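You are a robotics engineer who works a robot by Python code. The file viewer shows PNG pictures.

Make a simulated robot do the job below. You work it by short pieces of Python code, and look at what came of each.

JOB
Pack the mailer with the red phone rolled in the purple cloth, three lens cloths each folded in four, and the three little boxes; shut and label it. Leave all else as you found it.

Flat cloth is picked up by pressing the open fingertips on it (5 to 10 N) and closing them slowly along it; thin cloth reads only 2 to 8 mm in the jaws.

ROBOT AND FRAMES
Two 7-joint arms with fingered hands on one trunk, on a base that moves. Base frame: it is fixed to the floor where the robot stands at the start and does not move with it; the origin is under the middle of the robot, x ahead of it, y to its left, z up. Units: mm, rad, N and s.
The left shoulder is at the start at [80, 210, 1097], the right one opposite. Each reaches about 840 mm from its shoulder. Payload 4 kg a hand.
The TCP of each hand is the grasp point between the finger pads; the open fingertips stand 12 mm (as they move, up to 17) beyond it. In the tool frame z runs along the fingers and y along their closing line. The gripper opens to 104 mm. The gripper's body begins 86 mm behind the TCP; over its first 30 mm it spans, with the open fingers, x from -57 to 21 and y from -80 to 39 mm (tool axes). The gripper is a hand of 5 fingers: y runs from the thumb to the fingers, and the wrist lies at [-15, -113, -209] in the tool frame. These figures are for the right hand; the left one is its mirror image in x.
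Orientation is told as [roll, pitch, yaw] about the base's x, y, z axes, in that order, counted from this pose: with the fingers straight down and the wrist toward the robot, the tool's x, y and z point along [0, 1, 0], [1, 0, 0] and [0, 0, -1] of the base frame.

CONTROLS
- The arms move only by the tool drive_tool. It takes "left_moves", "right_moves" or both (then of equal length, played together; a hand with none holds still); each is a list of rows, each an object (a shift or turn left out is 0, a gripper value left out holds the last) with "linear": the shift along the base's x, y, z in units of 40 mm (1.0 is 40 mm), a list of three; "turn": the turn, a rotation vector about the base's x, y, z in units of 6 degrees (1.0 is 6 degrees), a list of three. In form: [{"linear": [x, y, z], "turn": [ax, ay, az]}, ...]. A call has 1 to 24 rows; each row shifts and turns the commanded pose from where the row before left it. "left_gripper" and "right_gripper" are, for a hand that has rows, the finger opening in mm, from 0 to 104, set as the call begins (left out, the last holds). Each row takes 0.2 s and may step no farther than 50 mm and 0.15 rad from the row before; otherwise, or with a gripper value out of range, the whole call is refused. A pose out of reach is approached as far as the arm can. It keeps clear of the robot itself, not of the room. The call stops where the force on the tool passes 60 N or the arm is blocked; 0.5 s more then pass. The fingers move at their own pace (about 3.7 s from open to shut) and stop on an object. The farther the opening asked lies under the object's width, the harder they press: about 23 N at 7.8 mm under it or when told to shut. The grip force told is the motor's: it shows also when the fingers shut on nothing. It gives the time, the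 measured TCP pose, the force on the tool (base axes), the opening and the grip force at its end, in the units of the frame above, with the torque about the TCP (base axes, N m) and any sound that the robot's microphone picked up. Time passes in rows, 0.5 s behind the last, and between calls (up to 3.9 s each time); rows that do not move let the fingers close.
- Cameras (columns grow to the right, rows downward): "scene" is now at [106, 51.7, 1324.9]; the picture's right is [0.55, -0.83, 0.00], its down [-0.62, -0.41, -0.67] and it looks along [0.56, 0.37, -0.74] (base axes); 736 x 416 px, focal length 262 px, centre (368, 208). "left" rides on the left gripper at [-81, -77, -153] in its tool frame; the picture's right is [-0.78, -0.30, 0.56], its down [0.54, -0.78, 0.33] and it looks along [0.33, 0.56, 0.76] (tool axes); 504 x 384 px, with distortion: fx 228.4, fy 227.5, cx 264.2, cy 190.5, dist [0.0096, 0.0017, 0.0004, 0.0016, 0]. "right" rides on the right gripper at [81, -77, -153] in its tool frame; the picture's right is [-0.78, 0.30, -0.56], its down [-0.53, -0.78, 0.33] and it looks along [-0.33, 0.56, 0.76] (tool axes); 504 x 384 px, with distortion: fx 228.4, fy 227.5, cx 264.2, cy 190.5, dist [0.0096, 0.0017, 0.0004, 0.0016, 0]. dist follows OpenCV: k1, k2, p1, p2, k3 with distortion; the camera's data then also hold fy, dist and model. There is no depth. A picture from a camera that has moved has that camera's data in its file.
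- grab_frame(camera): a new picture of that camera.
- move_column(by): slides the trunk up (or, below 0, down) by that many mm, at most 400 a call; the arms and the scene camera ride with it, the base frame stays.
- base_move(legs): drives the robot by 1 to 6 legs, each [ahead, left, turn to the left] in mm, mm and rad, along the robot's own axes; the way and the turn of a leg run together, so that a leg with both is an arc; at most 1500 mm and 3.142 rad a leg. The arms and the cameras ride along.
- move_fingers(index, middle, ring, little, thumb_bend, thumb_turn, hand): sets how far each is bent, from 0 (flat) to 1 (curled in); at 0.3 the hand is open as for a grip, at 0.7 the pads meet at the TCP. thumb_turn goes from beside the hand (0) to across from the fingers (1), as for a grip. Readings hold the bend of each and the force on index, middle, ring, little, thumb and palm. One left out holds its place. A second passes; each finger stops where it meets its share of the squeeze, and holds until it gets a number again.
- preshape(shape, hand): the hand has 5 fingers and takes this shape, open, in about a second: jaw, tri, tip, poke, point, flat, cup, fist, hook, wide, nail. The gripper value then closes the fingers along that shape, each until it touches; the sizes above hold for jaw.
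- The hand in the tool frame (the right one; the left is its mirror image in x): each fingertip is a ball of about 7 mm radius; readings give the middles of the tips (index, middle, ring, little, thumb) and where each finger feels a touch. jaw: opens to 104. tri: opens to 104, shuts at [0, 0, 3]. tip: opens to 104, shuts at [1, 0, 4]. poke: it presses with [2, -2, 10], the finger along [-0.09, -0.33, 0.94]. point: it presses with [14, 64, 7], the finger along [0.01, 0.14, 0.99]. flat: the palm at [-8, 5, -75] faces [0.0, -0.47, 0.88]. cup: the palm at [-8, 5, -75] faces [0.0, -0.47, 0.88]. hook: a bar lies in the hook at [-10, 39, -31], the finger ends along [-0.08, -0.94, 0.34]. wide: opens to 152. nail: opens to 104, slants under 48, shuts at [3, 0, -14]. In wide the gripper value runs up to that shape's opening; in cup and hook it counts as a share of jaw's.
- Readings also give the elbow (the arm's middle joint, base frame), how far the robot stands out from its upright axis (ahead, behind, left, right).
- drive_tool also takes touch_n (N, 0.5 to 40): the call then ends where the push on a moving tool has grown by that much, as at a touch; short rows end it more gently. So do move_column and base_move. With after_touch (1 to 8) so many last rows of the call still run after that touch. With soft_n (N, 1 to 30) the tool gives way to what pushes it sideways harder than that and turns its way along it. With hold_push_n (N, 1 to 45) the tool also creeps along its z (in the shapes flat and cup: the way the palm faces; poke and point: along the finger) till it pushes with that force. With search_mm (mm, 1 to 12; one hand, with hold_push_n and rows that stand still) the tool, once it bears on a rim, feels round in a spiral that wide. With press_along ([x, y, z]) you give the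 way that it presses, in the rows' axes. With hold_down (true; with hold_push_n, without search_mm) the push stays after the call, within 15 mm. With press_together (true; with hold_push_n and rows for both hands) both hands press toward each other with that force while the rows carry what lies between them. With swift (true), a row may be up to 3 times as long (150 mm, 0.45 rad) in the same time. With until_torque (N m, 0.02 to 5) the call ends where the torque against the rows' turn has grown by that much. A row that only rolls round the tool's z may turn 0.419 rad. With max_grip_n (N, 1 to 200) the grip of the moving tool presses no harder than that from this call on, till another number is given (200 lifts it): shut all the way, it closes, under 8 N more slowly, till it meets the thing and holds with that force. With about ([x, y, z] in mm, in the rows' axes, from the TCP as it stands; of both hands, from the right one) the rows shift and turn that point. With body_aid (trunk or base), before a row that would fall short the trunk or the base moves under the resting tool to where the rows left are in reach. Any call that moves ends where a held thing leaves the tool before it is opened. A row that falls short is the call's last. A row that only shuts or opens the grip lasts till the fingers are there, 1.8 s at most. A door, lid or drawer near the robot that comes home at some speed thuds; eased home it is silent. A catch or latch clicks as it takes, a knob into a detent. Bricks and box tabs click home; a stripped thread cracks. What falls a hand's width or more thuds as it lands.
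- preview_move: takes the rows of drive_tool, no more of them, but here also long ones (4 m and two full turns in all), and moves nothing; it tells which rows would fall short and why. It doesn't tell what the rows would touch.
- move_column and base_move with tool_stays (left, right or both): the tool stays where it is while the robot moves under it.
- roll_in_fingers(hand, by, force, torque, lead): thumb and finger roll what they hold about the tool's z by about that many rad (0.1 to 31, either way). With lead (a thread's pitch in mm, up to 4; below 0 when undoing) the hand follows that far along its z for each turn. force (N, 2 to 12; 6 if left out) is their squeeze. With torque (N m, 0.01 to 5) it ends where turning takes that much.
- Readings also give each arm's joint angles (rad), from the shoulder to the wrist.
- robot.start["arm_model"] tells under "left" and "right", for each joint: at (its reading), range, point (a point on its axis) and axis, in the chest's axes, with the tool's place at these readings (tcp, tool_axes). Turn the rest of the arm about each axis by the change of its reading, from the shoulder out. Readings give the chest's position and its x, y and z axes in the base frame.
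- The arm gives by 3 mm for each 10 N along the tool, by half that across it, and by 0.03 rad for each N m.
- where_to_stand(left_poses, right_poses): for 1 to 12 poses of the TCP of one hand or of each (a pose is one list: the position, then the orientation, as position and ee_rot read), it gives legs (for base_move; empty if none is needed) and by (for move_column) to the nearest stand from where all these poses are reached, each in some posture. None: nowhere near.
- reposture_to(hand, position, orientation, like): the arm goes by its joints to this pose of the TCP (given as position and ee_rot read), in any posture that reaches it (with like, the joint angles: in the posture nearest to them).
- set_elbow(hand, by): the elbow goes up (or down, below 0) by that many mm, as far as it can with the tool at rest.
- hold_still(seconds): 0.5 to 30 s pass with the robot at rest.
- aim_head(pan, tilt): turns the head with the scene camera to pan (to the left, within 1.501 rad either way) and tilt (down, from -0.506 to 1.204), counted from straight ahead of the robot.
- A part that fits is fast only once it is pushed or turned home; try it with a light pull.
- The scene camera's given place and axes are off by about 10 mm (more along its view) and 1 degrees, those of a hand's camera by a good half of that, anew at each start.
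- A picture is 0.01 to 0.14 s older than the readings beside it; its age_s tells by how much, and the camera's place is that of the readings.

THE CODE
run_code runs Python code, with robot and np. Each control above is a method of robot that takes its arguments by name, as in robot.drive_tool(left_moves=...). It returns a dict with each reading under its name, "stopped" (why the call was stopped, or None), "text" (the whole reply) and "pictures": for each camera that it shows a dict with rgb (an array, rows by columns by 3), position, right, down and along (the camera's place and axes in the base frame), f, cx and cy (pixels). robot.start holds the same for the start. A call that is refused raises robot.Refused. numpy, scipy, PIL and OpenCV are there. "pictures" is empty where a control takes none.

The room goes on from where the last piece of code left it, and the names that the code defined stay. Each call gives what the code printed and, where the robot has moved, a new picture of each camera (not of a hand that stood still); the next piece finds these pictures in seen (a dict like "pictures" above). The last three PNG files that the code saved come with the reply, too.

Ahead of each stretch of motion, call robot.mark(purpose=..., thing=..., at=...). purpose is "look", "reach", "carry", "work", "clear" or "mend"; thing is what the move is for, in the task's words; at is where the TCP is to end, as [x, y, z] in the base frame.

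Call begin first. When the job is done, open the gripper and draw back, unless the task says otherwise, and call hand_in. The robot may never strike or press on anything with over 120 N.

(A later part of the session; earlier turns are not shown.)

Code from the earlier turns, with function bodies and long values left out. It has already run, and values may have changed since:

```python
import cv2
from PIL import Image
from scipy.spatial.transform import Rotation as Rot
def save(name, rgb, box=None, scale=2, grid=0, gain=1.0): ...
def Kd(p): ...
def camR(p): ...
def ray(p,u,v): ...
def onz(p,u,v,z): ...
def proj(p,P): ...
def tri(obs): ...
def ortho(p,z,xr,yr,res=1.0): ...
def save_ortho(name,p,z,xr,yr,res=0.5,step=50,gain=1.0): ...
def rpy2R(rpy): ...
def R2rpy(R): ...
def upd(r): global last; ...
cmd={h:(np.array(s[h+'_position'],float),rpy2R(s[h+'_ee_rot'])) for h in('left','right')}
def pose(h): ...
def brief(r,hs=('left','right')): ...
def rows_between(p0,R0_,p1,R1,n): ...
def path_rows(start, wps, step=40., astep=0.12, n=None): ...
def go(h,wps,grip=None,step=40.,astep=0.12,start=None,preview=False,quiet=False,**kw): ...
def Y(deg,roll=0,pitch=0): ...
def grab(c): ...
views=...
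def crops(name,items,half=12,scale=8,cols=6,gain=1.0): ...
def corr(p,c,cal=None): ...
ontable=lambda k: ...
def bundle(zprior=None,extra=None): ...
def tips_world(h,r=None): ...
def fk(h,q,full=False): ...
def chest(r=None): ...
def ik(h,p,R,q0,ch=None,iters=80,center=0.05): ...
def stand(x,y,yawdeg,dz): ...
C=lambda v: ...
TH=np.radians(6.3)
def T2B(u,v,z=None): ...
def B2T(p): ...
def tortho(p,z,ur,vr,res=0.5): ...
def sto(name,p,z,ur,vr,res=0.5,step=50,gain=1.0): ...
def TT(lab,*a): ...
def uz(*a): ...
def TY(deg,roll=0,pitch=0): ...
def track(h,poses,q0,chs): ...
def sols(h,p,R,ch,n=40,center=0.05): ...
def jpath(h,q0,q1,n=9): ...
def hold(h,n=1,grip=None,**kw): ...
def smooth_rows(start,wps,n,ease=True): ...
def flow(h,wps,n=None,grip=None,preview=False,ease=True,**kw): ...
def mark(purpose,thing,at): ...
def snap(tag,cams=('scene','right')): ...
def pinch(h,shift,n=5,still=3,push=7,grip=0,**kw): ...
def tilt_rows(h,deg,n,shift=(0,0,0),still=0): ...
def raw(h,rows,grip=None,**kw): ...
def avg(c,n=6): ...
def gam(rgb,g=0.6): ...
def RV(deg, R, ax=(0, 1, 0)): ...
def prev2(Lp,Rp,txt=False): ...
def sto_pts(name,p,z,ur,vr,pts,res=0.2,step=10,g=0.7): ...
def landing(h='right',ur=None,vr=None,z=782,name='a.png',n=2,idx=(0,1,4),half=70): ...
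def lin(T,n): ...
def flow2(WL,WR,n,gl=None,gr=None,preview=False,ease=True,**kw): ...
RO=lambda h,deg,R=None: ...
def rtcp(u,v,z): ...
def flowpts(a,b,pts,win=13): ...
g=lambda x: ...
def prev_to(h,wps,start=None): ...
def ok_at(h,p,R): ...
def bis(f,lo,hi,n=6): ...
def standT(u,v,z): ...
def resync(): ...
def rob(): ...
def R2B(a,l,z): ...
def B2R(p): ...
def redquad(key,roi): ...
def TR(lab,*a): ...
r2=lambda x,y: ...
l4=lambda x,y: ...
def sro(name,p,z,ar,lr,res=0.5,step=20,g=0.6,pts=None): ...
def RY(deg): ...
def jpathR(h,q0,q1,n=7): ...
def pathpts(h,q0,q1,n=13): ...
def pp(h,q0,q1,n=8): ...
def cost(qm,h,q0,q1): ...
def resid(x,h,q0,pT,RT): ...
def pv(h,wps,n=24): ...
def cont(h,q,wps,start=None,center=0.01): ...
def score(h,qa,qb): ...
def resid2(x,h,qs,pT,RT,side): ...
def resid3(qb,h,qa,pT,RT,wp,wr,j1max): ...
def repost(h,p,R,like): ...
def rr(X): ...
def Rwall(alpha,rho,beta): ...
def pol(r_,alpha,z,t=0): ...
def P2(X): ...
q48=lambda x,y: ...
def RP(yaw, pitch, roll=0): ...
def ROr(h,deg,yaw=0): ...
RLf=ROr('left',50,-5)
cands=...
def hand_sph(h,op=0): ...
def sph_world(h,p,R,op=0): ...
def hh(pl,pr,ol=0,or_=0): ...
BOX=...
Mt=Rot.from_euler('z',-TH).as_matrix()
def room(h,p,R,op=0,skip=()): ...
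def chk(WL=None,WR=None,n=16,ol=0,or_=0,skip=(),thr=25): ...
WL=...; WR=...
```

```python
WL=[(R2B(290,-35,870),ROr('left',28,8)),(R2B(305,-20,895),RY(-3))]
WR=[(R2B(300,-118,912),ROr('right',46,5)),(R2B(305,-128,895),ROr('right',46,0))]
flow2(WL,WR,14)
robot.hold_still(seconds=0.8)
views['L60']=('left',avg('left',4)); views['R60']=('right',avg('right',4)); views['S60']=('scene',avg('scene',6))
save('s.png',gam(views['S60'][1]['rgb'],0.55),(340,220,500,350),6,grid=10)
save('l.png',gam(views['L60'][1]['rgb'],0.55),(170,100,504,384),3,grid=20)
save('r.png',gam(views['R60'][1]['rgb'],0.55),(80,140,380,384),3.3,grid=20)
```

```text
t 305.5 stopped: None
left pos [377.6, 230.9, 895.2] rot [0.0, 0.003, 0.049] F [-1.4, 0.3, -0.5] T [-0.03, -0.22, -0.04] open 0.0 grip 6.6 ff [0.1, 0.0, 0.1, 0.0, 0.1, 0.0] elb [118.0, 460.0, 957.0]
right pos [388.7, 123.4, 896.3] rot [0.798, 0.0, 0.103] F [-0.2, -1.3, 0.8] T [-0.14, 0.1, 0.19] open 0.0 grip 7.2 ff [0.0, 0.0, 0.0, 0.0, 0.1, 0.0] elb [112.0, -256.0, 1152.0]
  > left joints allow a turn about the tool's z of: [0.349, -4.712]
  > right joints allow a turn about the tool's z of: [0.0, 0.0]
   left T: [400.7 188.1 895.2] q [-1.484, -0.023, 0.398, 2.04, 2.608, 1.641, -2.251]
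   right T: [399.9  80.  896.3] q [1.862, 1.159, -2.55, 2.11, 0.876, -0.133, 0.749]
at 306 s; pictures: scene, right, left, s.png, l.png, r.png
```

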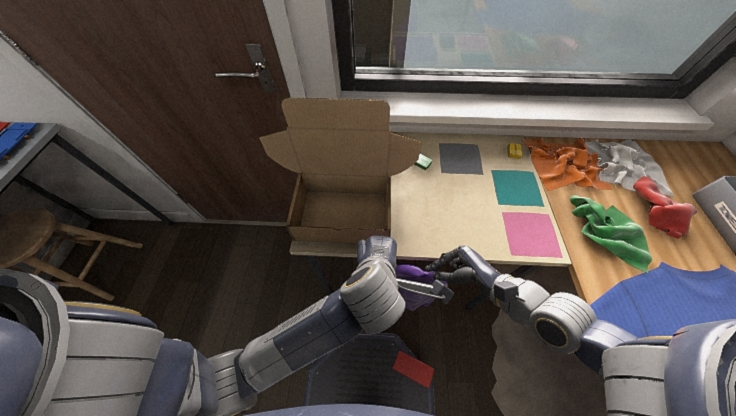

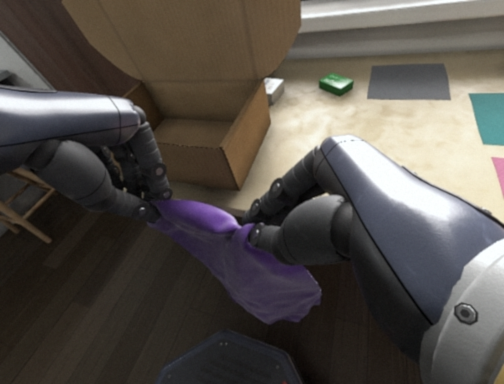

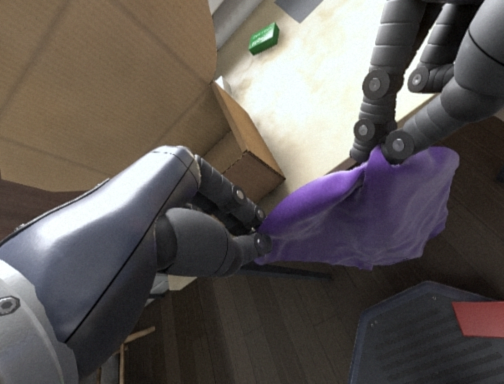

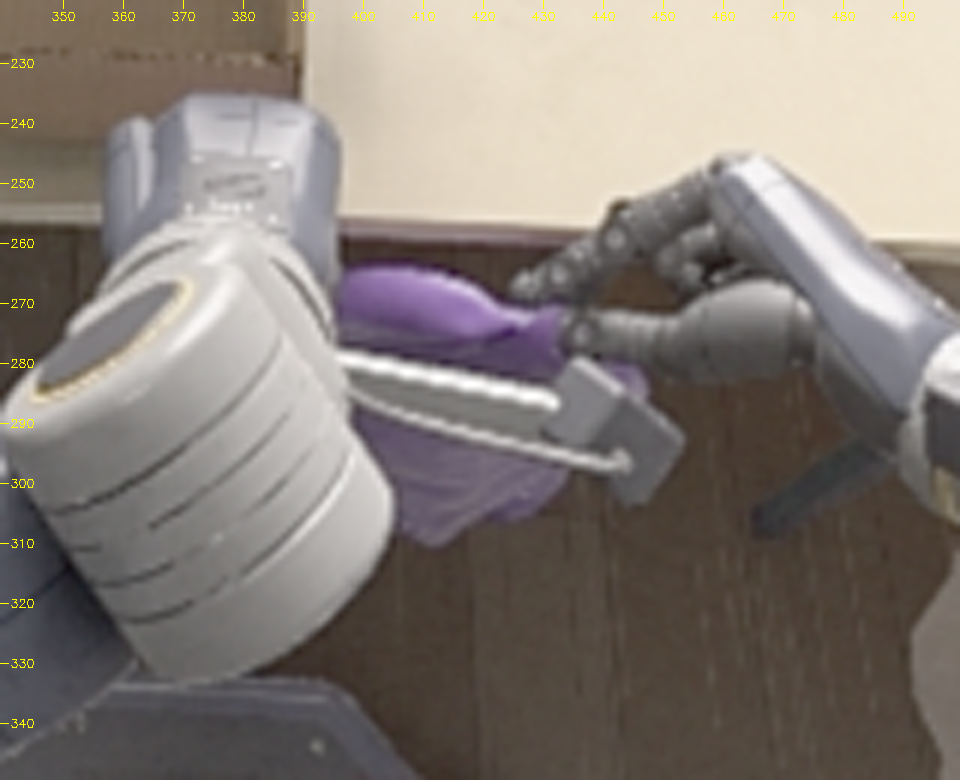

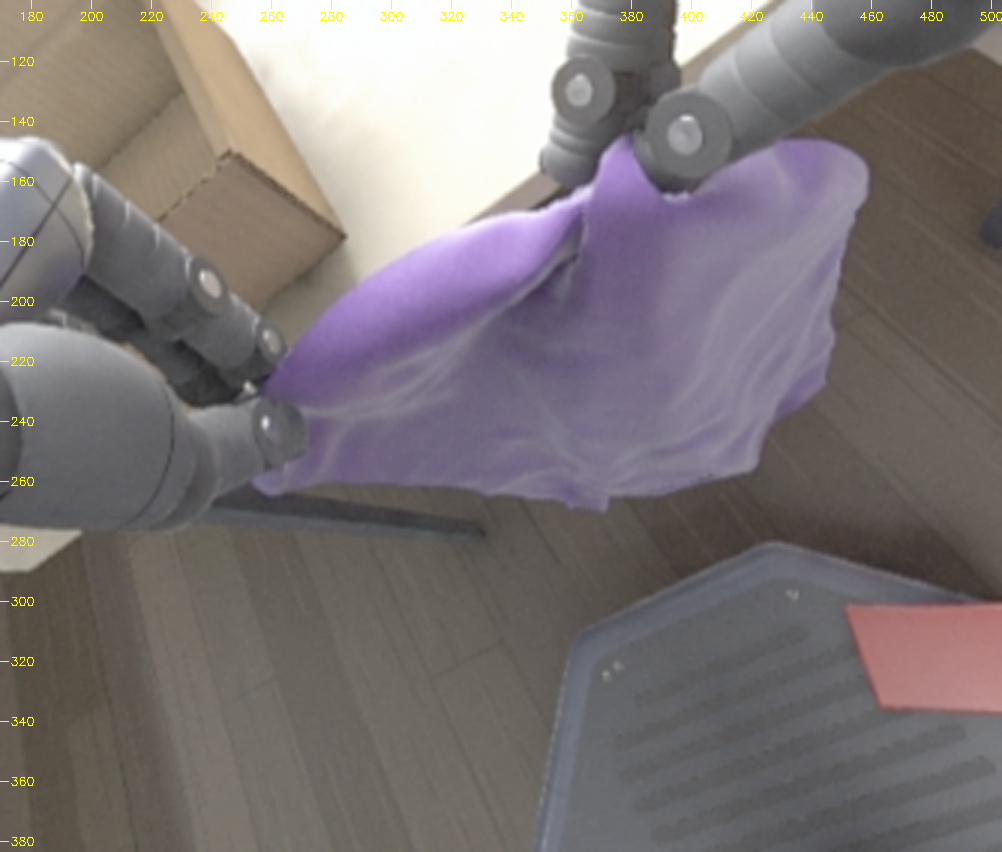

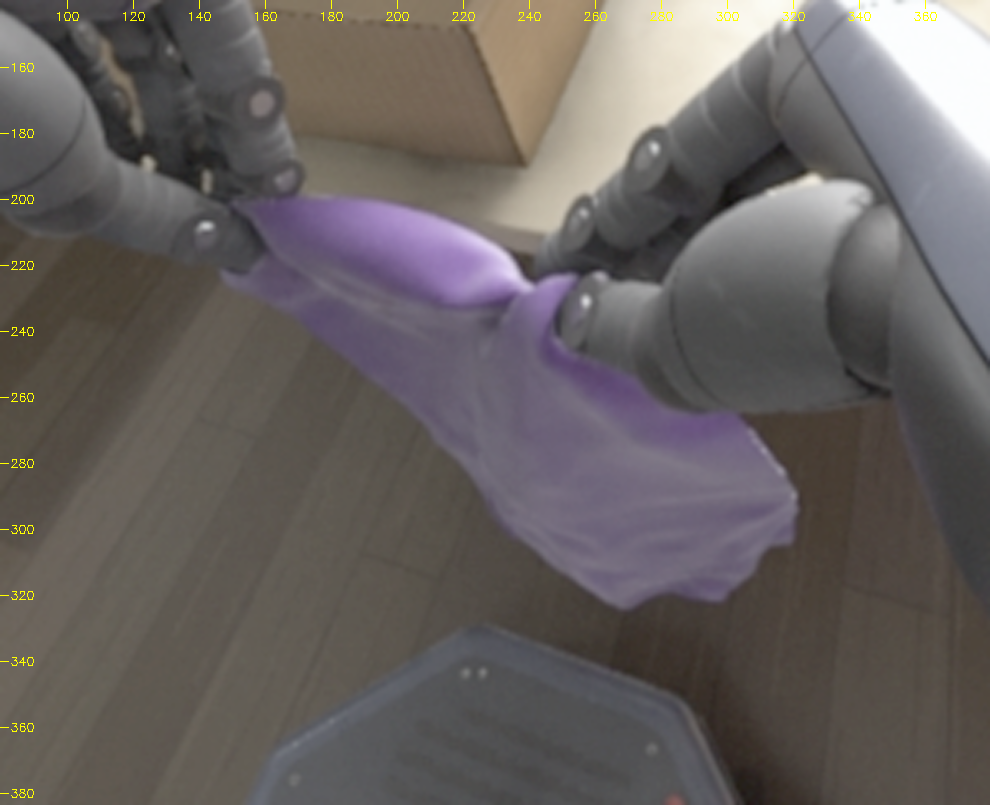

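```python
views['L60']=('left',avg('left',8)); views['R60']=('right',avg('right',8))
def vplane(name,key,a0,lr,zr,res=0.5):
    p=C(key); L=np.arange(lr[1],lr[0],-res); Zs=np.arange(zr[1],zr[0],-res); LL,ZZ=np.meshgrid(L,Zs); o,th=rob()
    Pw=o+Rot.from_euler('z',th).apply(np.c_[np.full(LL.size,a0),LL.ravel(),ZZ.ravel()])
    uv=proj(p,Pw).astype(np.float32).reshape(*LL.shape,2); im=cv2.remap(gam(p['rgb'],0.55),uv[...,0],uv[...,1],cv2.INTER_CUBIC)
    for z in range(int(zr[0]//50+1)*50,zr[1],50): cv2.putText(im,str(z),(2,int((zr[1]-z)/res)),0,0.4,(255,255,0),1)
    for l in range(int(lr[0]//50+1)*50,lr[1],50): cv2.putText(im,str(l),(int((lr[1]-l)/res)-10,12),0,0.4,(255,255,0),1)
    return im
Image.fromarray(np.hstack([vplane('',k,305,(-260,40),(600,930),0.6) for k in ('L60','R60','S60')])).save('a.png')
```

```text
at 306 s; pictures: a.png
```

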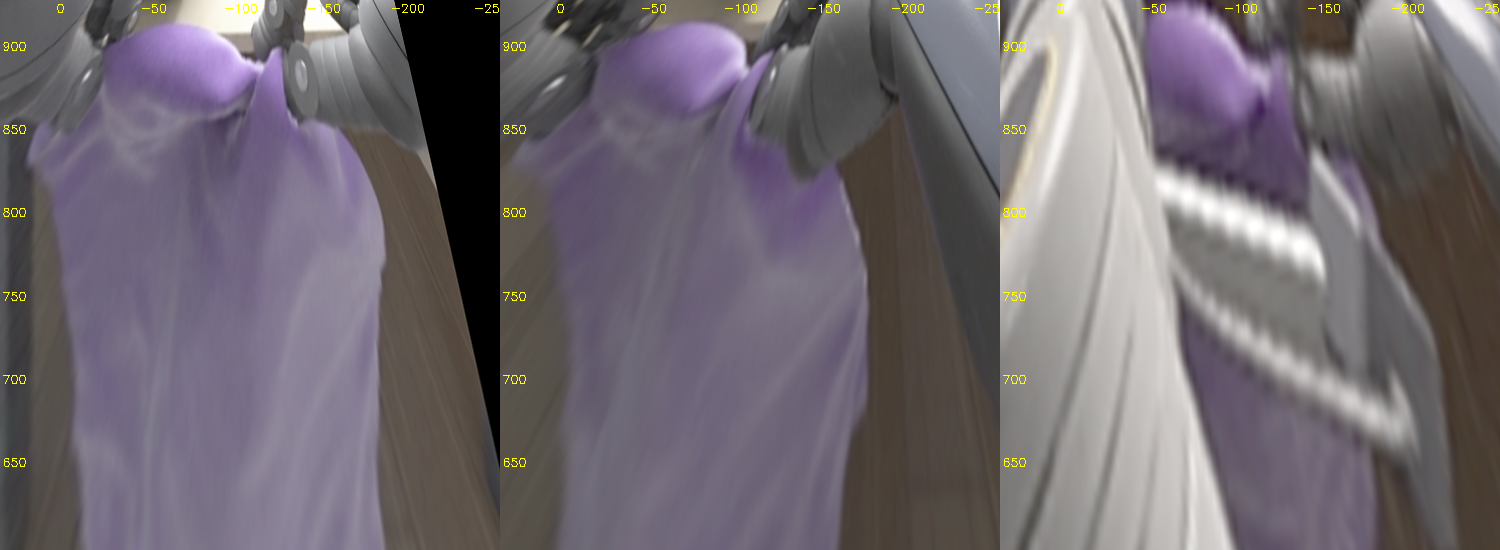

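```python
RLa=RV(-18,TY(0)); RRa=RV(-10,RO('right',46))
WL=[(T2B(415,130,975),TY(-2)),(T2B(460,45,1045),TY(0)),(T2B(600,30,1058),RV(-8,TY(0))),(T2B(752,30,1055),RLa)]
WR=[(T2B(415,20,975),RO('right',46)),(T2B(460,-66,1045),RO('right',46)),(T2B(600,-81,1058),RV(-4,RO('right',46))),(T2B(752,-81,1055),RRa)]
chk(WL,WR,24); ok=flow2(WL,WR,24,preview=True)
sto('a.png',C('S60'),780,(460,980),(-340,460),1.0,50)
```

```text
hand-hand min (26, 25, 25) row 9 | tcp dist [108, 109, 109, 109, 110, 111, 111, 111, 111, 111, 111, 111, 111]
   left {}
   right {}
max step 27 mm 0.026 rad: right hand would fall short: row 6 (row 6: the arm would meet the robot's body; short by 20.0 mm and 0.0 rad; another posture of the arm reaches the last pose; with body_aid the robot looks for a place from which the rows are in reach)
left fingertips at the last pose, as now bent (base frame): [[749.0, 106.0, 1053.0], [745.0, 123.0, 1051.0], [740.0, 139.0, 1055.0], [737.0, 155.0, 1067.0], [738.0, 112.0, 1049.0]]
right fingertips at the last pose, as now bent (base frame): [[757.0, 11.0, 1060.0], [756.0, -3.0, 1048.0], [754.0, -63.0, 1083.0], [755.0, -75.0, 1078.0], [749.0, 4.0, 1052.0]]
at 306 s; pictures: scene, a.png
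```

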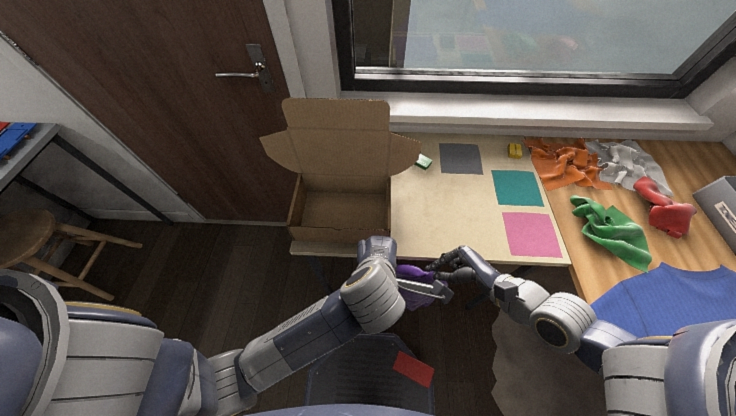

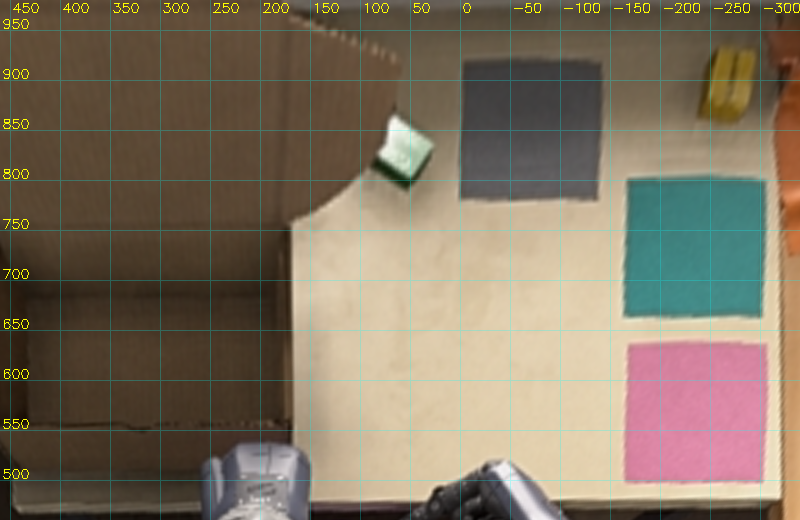

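```python
WL=[(T2B(445,120,965),TY(-2)),(T2B(480,50,1045),RV(-3,TY(0))),(T2B(600,30,1060),RV(-10,TY(0))),(T2B(752,30,1055),RLa)]
WR=[(T2B(445,10,965),RO('right',46)),(T2B(480,-62,1045),RO('right',46)),(T2B(600,-82,1060),RV(-4,RO('right',46))),(T2B(752,-82,1055),RRa)]
chk(WL,WR,24)
if flow2(WL,WR,24,preview=True):
    mark('carry','purple cloth',WL[-1][0])
    flow2(WL,WR,24)
    robot.hold_still(seconds=1.0)
    views['L61']=('left',avg('left',4)); views['R61']=('right',avg('right',4)); views['S61']=('scene',avg('scene',4))
    save('s.png',gam(views['S61'][1]['rgb'],0.7),(370,80,570,280),4,grid=20)
    save('l.png',gam(views['L61'][1]['rgb'],0.7),(170,100,504,384),3,grid=20)
    save('r.png',gam(views['R61'][1]['rgb'],0.7),(80,140,380,384),3.3,grid=20)
```

```text
hand-hand min (27, 25, 25) row 7 | tcp dist [108, 108, 109, 109, 110, 111, 112, 112, 112, 112, 112, 112, 112]
   left {}
   right {}
max step 26 mm 0.022 rad: right hand would fall short: row 7 (row 7: the arm would meet the robot's body; short by 17.0 mm and 0.0 rad; another posture of the arm reaches the last pose; with body_aid the robot looks for a place from which the rows are in reach)
left fingertips at the last pose, as now bent (base frame): [[749.0, 105.0, 1052.0], [745.0, 123.0, 1051.0], [741.0, 139.0, 1055.0], [737.0, 154.0, 1067.0], [738.0, 111.0, 1049.0]]
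right fingertips at the last pose, as now bent (base frame): [[757.0, 10.0, 1061.0], [756.0, -3.0, 1048.0], [754.0, -64.0, 1083.0], [755.0, -76.0, 1078.0], [749.0, 3.0, 1052.0]]
at 306 s; pictures: scene
```

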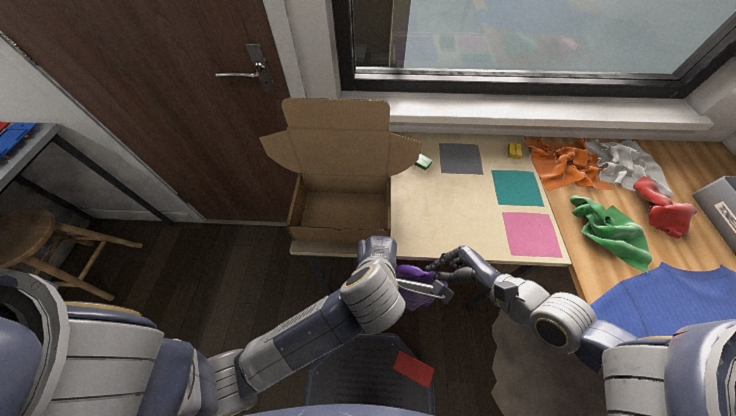

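```python
def mk(pts,rolls=None):
    WL=[];WR=[]
    for i,(u,v,z,pl,pr,ro) in enumerate(pts):
        WL.append((T2B(u,v,z),RV(pl,TY(0)))); WR.append((T2B(u,v-111,z),RV(pr,RO('right',ro))))
    return WL,WR
for pts in ([(425,90,910,0,0,46),(450,32,980,0,0,46),(500,30,1050,-4,0,46),(620,30,1060,-10,-4,46),(752,30,1055,-18,-10,46)],
            [(440,120,900,0,0,46),(455,40,940,0,0,46),(490,30,1045,-4,0,46),(620,30,1060,-10,-4,46),(752,30,1055,-18,-10,46)],
            [(445,120,965,0,-10,48),(480,50,1045,-3,-15,50),(600,30,1060,-10,-15,50),(752,30,1055,-18,-15,50)],
            [(445,120,965,0,8,46),(480,50,1045,-3,10,46),(600,30,1060,-10,0,46),(752,30,1055,-18,-10,46)]):
    WL,WR=mk(pts); chk(WL,WR,24); t=flow2(WL,WR,24,preview=True)
    if t: break
```

```text
hand-hand min (24, 25, 25) row 6 | tcp dist [108, 108, 109, 109, 110, 111, 111, 111, 111, 111, 111, 111, 111]
   left {}
   right {}
max step 27 mm 0.025 rad: right hand would fall short: row 8 (row 8: the arm would meet the robot's body; short by 7.0 mm and 0.0 rad; another posture of the arm reaches the last pose; with body_aid the robot looks for a place from which the rows are in reach)
left fingertips at the last pose, as now bent (base frame): [[749.0, 106.0, 1052.0], [745.0, 123.0, 1050.0], [741.0, 139.0, 1055.0], [737.0, 155.0, 1067.0], [738.0, 111.0, 1049.0]]
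right fingertips at the last pose, as now bent (base frame): [[757.0, 11.0, 1060.0], [756.0, -3.0, 1047.0], [754.0, -63.0, 1083.0], [755.0, -75.0, 1077.0], [749.0, 4.0, 1052.0]]
hand-hand min (24, 25, 25) row 4 | tcp dist [108, 108, 109, 109, 111, 111, 111, 111, 111, 111, 111, 111, 111]
   left {}
   right {}
max step 30 mm 0.025 rad: right hand would fall short: row 9 (row 9: the arm would meet the robot's body; short by 8.0 mm and 0.0 rad; another posture of the arm reaches the last pose; with body_aid the robot looks for a place from which the rows are in reach)
left fingertips at the last pose, as now bent (base frame): [[749.0, 106.0, 1052.0], [745.0, 123.0, 1051.0], [740.0, 139.0, 1055.0], [737.0, 155.0, 1067.0], [738.0, 111.0, 1049.0]]
right fingertips at the last pose, as now bent (base frame): [[757.0, 11.0, 1061.0], [756.0, -3.0, 1048.0], [754.0, -63.0, 1083.0], [755.0, -75.0, 1078.0], [749.0, 3.0, 1052.0]]
hand-hand min (28, 25, 25) row 0 | tcp dist [108, 109, 109, 110, 110, 111, 111, 111, 111, 111, 111, 111, 111]
   left {}
   right {}
max step 26 mm 0.036 rad: right hand would fall short: row 9 (row 9: the arm would meet the robot's body; short by 12.0 mm and 0.017 rad; another posture of the arm reaches the last pose; with body_aid the robot looks for a place from which the rows are in reach)
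left fingertips at the last pose, as now bent (base frame): [[749.0, 105.0, 1052.0], [745.0, 123.0, 1051.0], [741.0, 139.0, 1055.0], [737.0, 154.0, 1067.0], [738.0, 111.0, 1049.0]]
right fingertips at the last pose, as now bent (base frame): [[757.0, 11.0, 1061.0], [757.0, -2.0, 1047.0], [753.0, -65.0, 1078.0], [755.0, -76.0, 1072.0], [749.0, 4.0, 1052.0]]
hand-hand min (28, 25, 25) row 0 | tcp dist [108, 109, 109, 110, 110, 111, 111, 111, 111, 111, 111, 111, 111]
   left {}
   right {}
max step 26 mm 0.031 rad: right hand would fall short: row 5 (row 5: the arm would meet the robot's body; short by 7.0 mm and 0.017 rad; another posture of the arm reaches the last pose; with body_aid the robot looks for a place from which the rows are in reach)
left fingertips at the last pose, as now bent (base frame): [[749.0, 105.0, 1052.0], [745.0, 123.0, 1051.0], [741.0, 139.0, 1055.0], [737.0, 154.0, 1067.0], [738.0, 111.0, 1049.0]]
right fingertips at the last pose, as now bent (base frame): [[757.0, 11.0, 1060.0], [756.0, -3.0, 1048.0], [754.0, -63.0, 1083.0], [755.0, -75.0, 1078.0], [749.0, 4.0, 1052.0]]
at 306 s; pictures: scene
```

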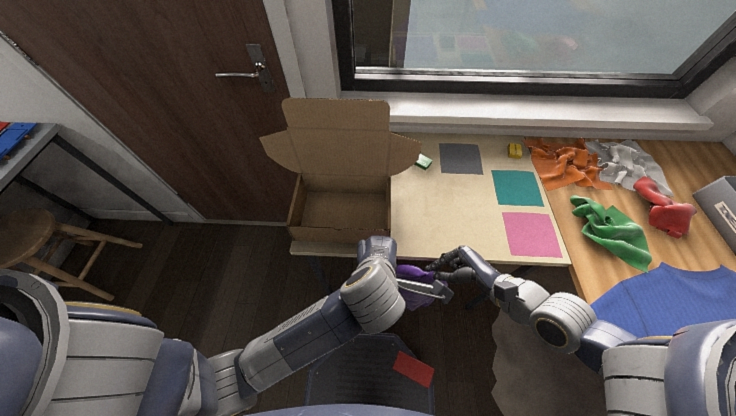

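```python
pts=[(430,110,1030,0,0,46),(480,38,1052,-3,0,46),(600,30,1058,-10,-4,46),(752,30,1055,-18,-10,46)]
WL,WR=mk([(u,v,z-110,a,b,c) for u,v,z,a,b,c in pts])
if flow2(WL,WR,22,preview=True):
    mark('carry','purple cloth',T2B(752,30,1055))
    r=upd(robot.move_column(by=110)); resync()
    WL,WR=mk(pts); chk(WL,WR,22)
    if flow2(WL,WR,22,preview=True):
        flow2(WL,WR,22)
        robot.hold_still(seconds=1.0)
        views['L61']=('left',avg('left',4)); views['R61']=('right',avg('right',4)); views['S61']=('scene',avg('scene',4))
        save('s.png',gam(views['S61'][1]['rgb'],0.7),(370,80,570,280),4,grid=20)
        save('l.png',gam(views['L61'][1]['rgb'],0.7),(170,100,504,384),3,grid=20)
        save('r.png',gam(views['R61'][1]['rgb'],0.7),(80,140,380,384),3.3,grid=20)
```

```text
max step 25 mm 0.022 rad: every row is in reach
hand-hand min (25, 25, 25) row 4 | tcp dist [108, 109, 109, 109, 110, 111, 111, 111, 111, 111, 111, 111]
   left {}
   right {}
max step 25 mm 0.022 rad: every row is in reach
t 313.9 stopped: None
left pos [745.0, 113.4, 1055.8] rot [-0.002, -0.318, 0.112] F [-1.4, -0.9, -1.1] T [0.18, -0.41, 0.07] open 0.0 grip 6.8 ff [0.0, 0.1, 0.1, 0.0, 0.1, 0.0] elb [312.0, 268.0, 1196.0]
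right pos [756.5, 2.4, 1055.6] rot [0.805, -0.175, 0.11] F [-1.3, -1.8, 1.7] T [-0.37, 0.03, -0.02] open 0.0 grip 6.9 ff [0.0, 0.1, 0.0, 0.0, 0.1, 0.0] elb [386.0, -193.0, 1336.0]
  > left joints allow a turn about the tool's z of: [0.524, -0.349]
  > right joints allow a turn about the tool's z of: [0.524, -0.524]
   left T: [ 752.9   31.  1055.8] q [-0.831, 1.03, 0.295, 0.579, 2.162, 0.888, -2.199]
   right T: [ 752.2  -80.6 1055.6] q [0.838, 1.426, -2.215, 0.808, 0.309, 0.691, 2.14]
at 315 s; pictures: scene, right, left, s.png, l.png, r.png
```

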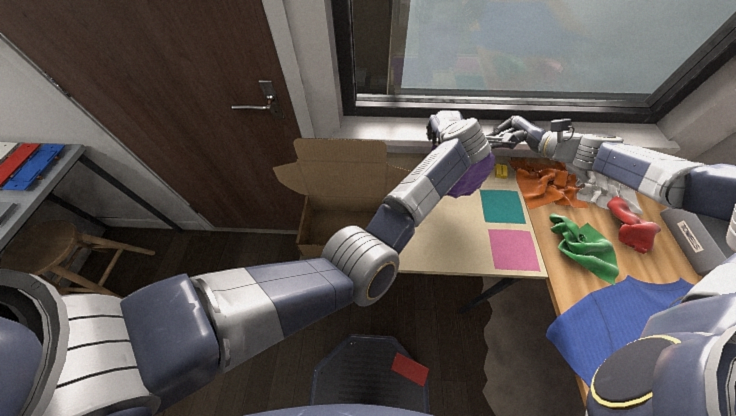

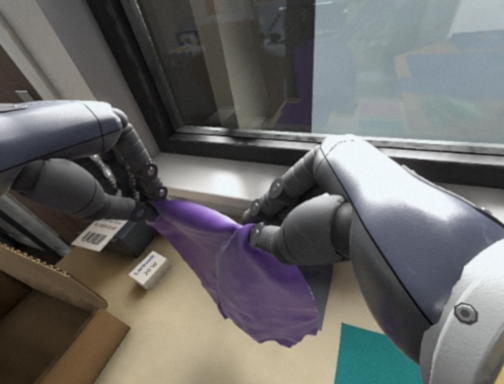

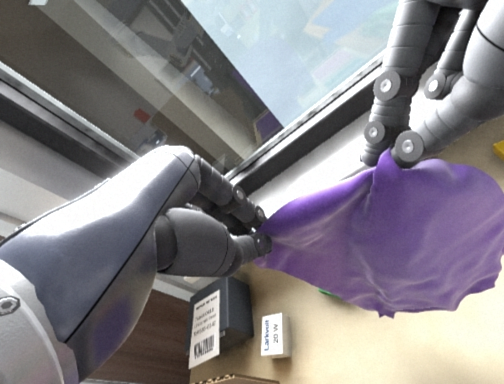

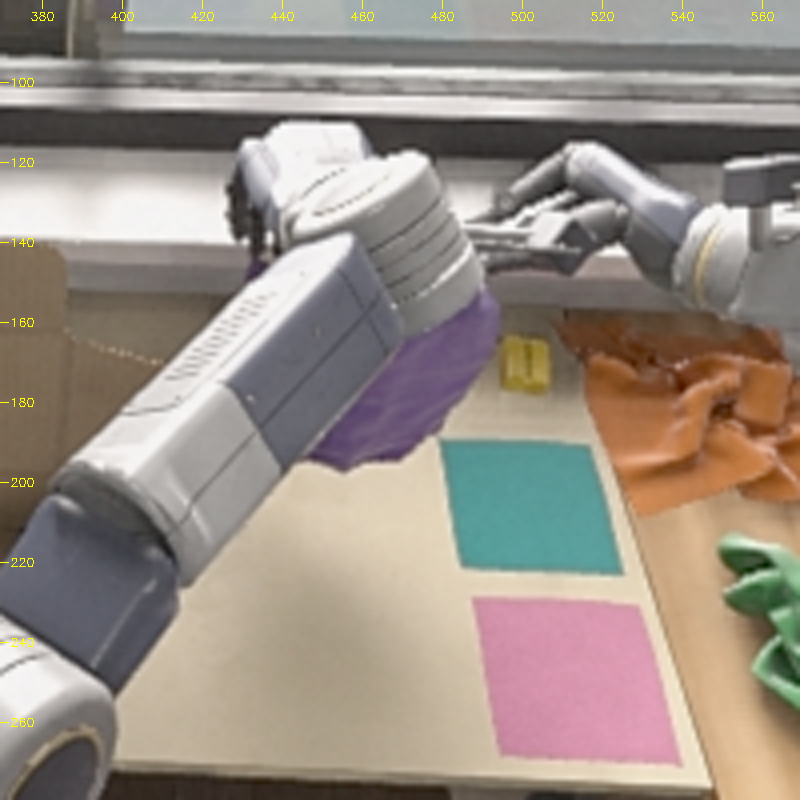

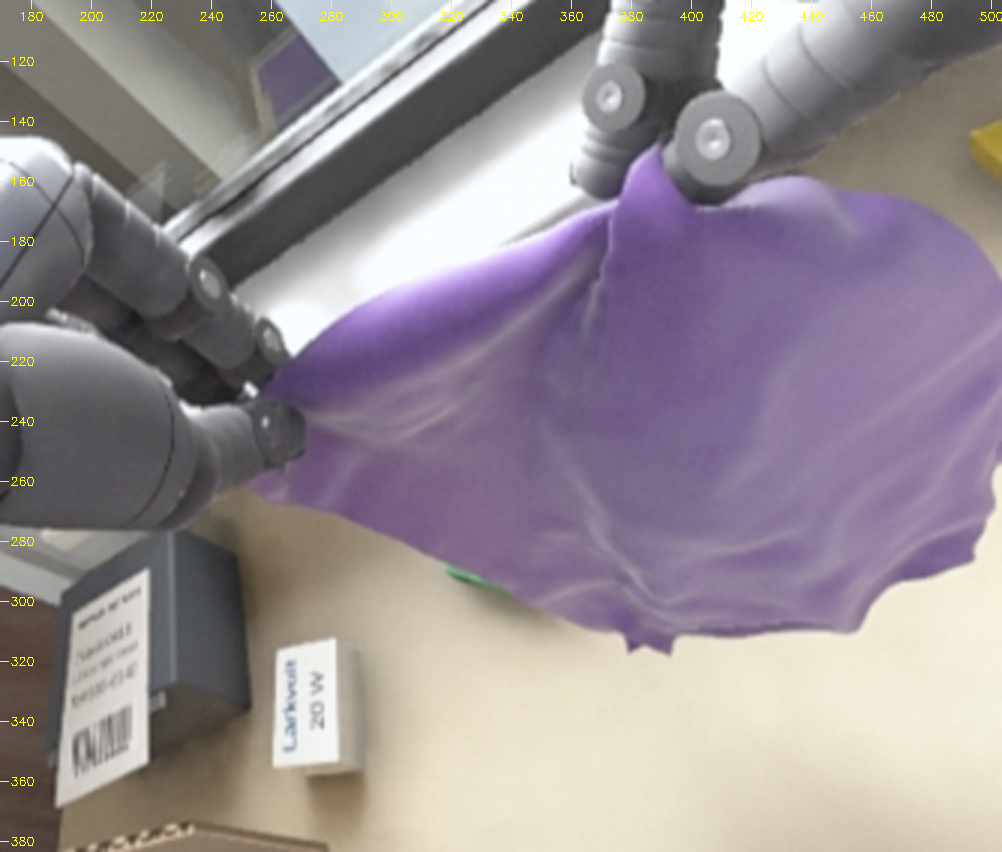

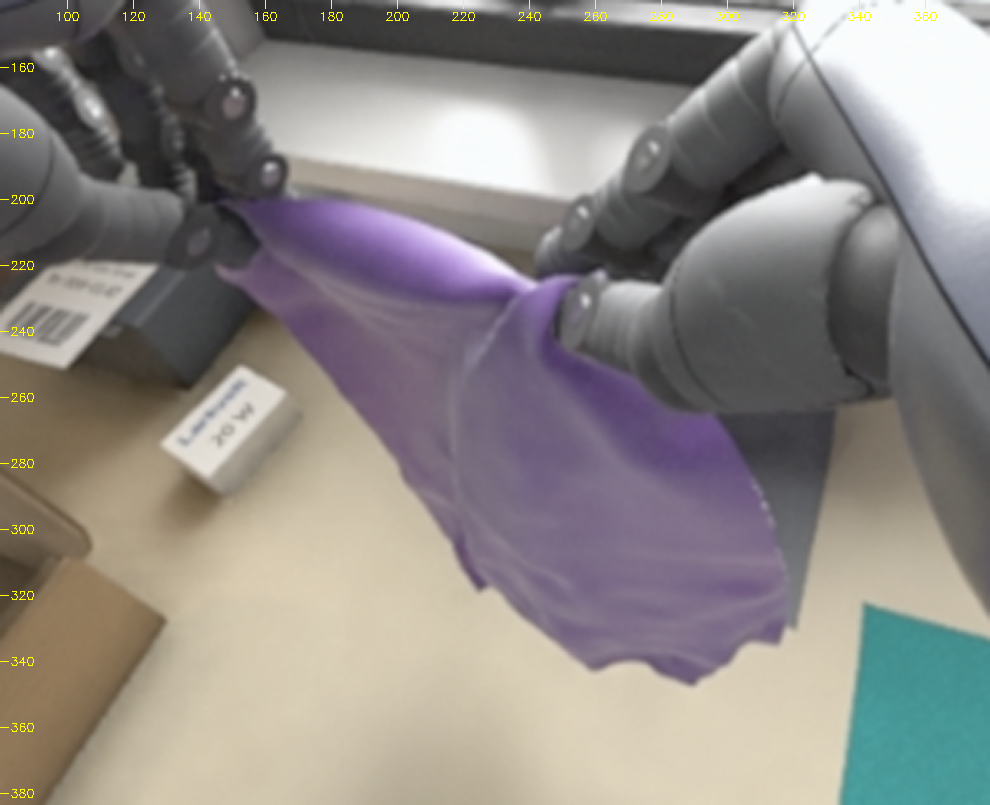

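```python
TT('bl',('L61',379,316),('R61',224,318)); TT('bl2',('L61',393,317),('R61',224,318))
TT('b2',('L61',455,310),('R61',260,342)); TT('b3',('L61',494,286),('R61',290,347)); TT('b3b',('L61',494,286),('R61',316,334))
TT('label near-right',('L61',218.5,354),('R61',100,250.5))
TT('white top near-right',('L61',282,355),('R61',144,287)); TT('white top near-left',('L61',260,355),('R61',128,274)); TT('white top far-left',('L61',261,316),('R61',152,250.5)); TT('white far-right',('L61',281,312),('R61',166,261))
pts=[(742,30,1020,-16,-9,46),(690,30,972,-12,-6,46),(600,30,888,-6,-3,46),(540,30,833,0,0,46),(515,30,822,0,0,46)]
WL,WR=mk(pts); chk(WL,WR,20); flow2(WL,WR,20,preview=True)
```

```text
bl [754.5  29.2 766.3] [4.1, 4.1]
bl2 [734.9   3.5 827.2] [1.4, 1.4]
b2 [722.  -60.2 827.2] [1.7, 1.7]
b3 [ 725.4 -103.3  846.8] [1.2, 1.2]
b3b [ 781.2 -128.6  693.8] [14.2, 14.2]
label near-right [775.  318.1 825. ] [1.3, 1.3]
white top near-right [755.4 219.2 762.1] [0.5, 0.5]
white top near-left [758.3 243.8 795.7] [0.9, 0.9]
white top far-left [817.8 231.2 797.7] [0.2, 0.2]
white far-right [803.6 178.3 805.5] [1.6, 1.6]
hand-hand min (27, 25, 25) row 14 | tcp dist [111, 111, 111, 111, 111, 111, 111, 111, 111, 111, 111]
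   left {'dustR': ((21, 13), 8)}
   right {'table': ((12, 3), 20)}
max step 19 mm 0.023 rad: every row is in reach
at 315 s; pictures: scene
```

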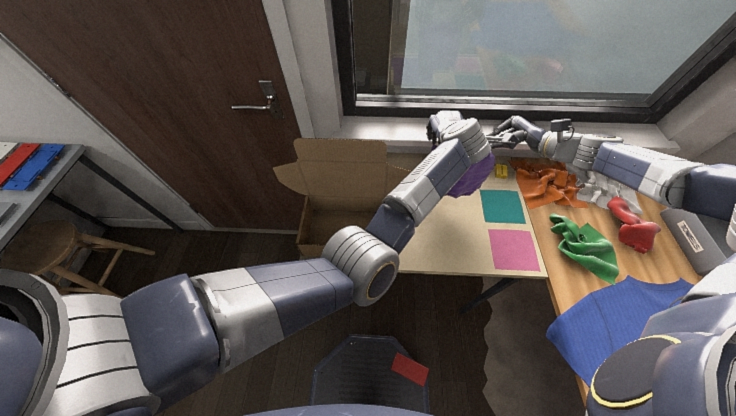

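```python
pts=[(772,32,1035,-24,-14,46),(765,32,1008,-22,-12,46),(700,31,955,-14,-7,46),(605,30,878,-6,-3,46),(545,30,830,0,0,46),(518,30,820,0,0,46)]
WL,WR=mk(pts); chk(WL,WR,24)
if flow2(WL,WR,24,preview=True):
    mark('carry','purple cloth',WL[-1][0])
    flow2(WL,WR,24)
    views['L62']=('left',avg('left',4)); views['R62']=('right',avg('right',4)); views['S62']=('scene',avg('scene',4))
    sto('a.png',C('R62'),782,(460,800),(-220,120),0.4,20)
    sto('b.png',C('L62'),782,(460,800),(-220,120),0.4,20)
```

```text
hand-hand min (27, 25, 25) row 17 | tcp dist [111, 111, 111, 111, 111, 111, 111, 111, 111, 111, 111, 111, 111]
   left {'dustR': ((19, 16), 11)}
   right {'table': ((10, 3), 24)}
max step 18 mm 0.050 rad: every row is in reach
t 320.2 stopped: None
left pos [511.6, 87.5, 821.7] rot [-0.002, -0.004, 0.115] F [0.0, 0.7, 1.0] T [-0.12, -0.03, -0.16] open 0.0 grip 7.1 ff [0.1, 0.0, 0.1, 0.1, 0.0, 0.1] elb [192.0, 302.0, 1104.0]
right pos [523.4, -23.4, 820.5] rot [0.803, -0.004, 0.108] F [-2.2, -1.5, 2.4] T [-0.24, 0.09, -0.17] open 0.0 grip 6.8 ff [0.1, 0.0, 0.1, 0.1, 0.1, 0.0] elb [244.0, -218.0, 1194.0]
  > left joints allow a turn about the tool's z of: [0.524, -0.524]
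  > right joints allow a turn about the tool's z of: [0.698, -0.524]
   left T: [518.1  30.8 821.7] q [-1.194, 0.574, 0.398, 0.716, 2.276, 0.942, -1.902]
   right T: [517.7 -80.7 820.5] q [1.332, 0.916, -2.314, 0.881, -0.033, 0.684, 1.822]
at 320 s; pictures: scene, right, left, a.png, b.png
```

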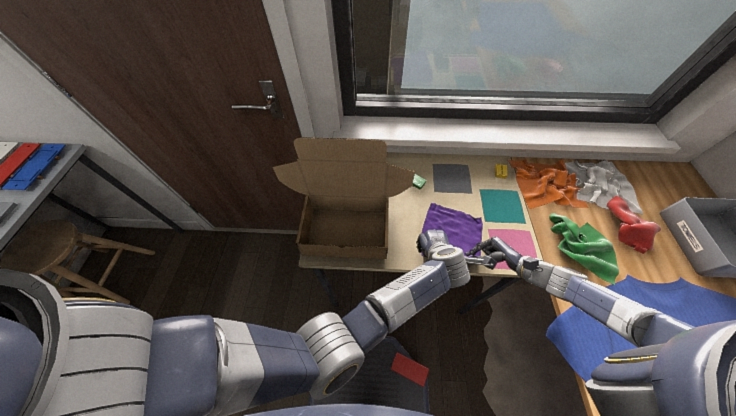

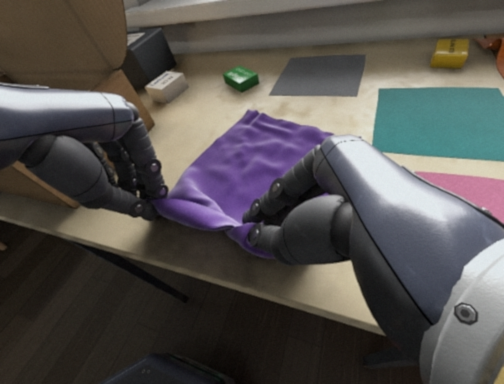

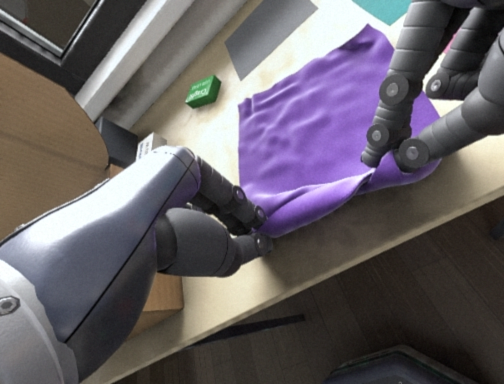

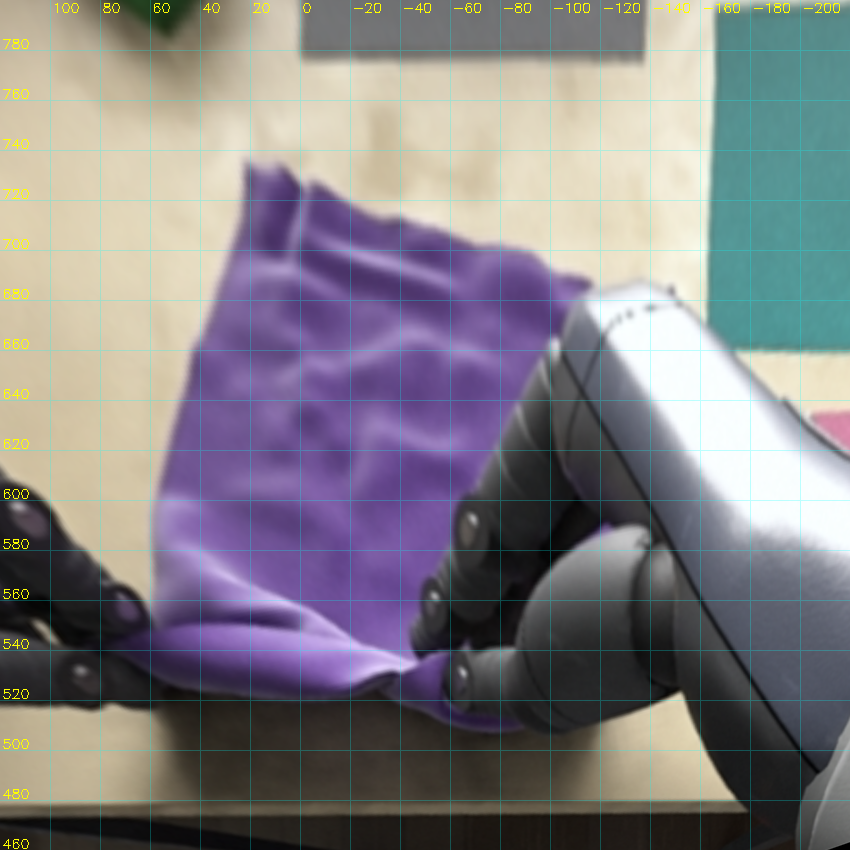

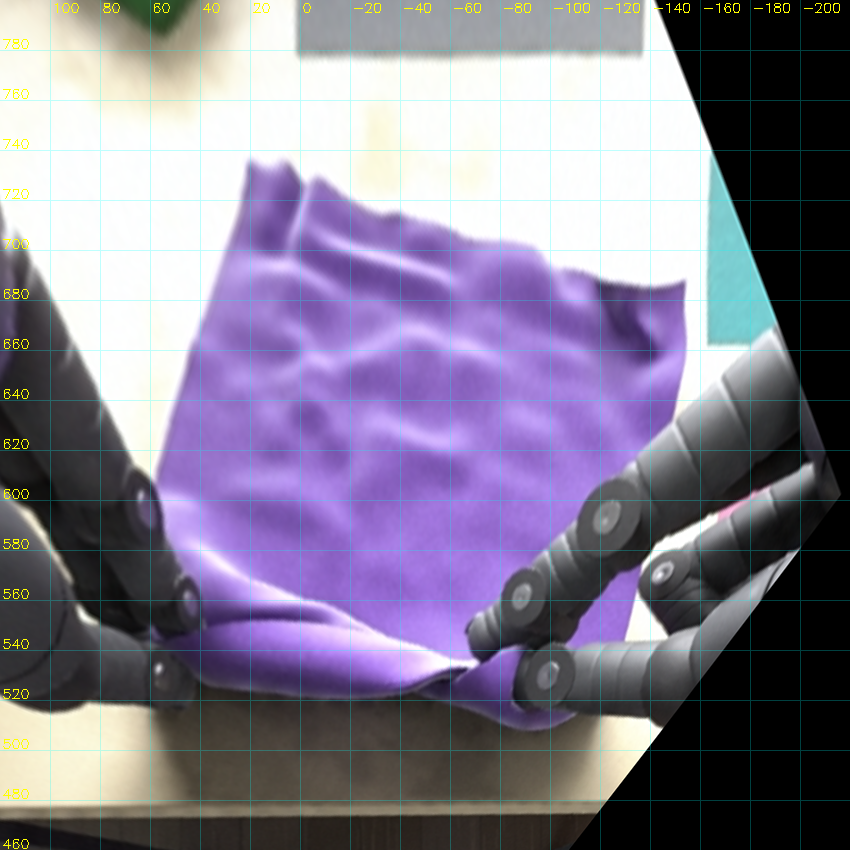

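```python
save('a.png',gam(views['L62'][1]['rgb'],0.8),(230,110,470,270),4)
mark('clear','purple cloth',T2B(490,-110,880))
hold('right',1,grip=30)
W=[(T2B(500,-82,820),RO('right',44)),(T2B(470,-90,832),RO('right',38)),(T2B(490,-125,885),RO('right',25))]
chk(None,W,10,or_=30); flow('right',W,n=10)
views['L63']=('left',avg('left',4)); views['R63']=('right',avg('right',4))
sto('b.png',C('L63'),782,(440,800),(-220,120),0.4,20)
save('c.png',gam(views['R63'][1]['rgb'],0.8),(40,40,340,300),3)
```

```text
t 321.4 stopped: None
right pos [523.8, -23.5, 820.8] rot [0.803, -0.004, 0.108] F [-2.5, -1.7, 2.8] T [-0.23, 0.08, -0.2] open 29.2 grip 0.0 ff [0.1, 0.1, 0.0, 0.1, 0.0, 0.0] elb [244.0, -218.0, 1195.0]
  > right joints allow a turn about the tool's z of: [0.698, -0.524]
hand-hand min (24, 25, 25) row 2 | tcp dist [111, 115, 129, 142, 158, 170]
   left {}
   right {'table': ((10, 3), 0)}
t 323.8 stopped: None
right pos [500.3, -70.5, 885.5] rot [0.438, 0.004, 0.11] F [-0.1, -1.2, 2.5] T [-0.24, 0.2, 0.16] open 29.2 grip 0.0 ff [0.0, 0.0, 0.1, 0.1, 0.0, 0.0] elb [219.0, -270.0, 1296.0]
  > right joints allow a turn about the tool's z of: [3.491, -6.283]
   T: [ 489.5 -125.   885.5] q [1.482, 1.283, -2.447, 1.456, -0.08, 0.185, 1.805]
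at 324 s; pictures: scene, right, a.png, b.png, c.png
```

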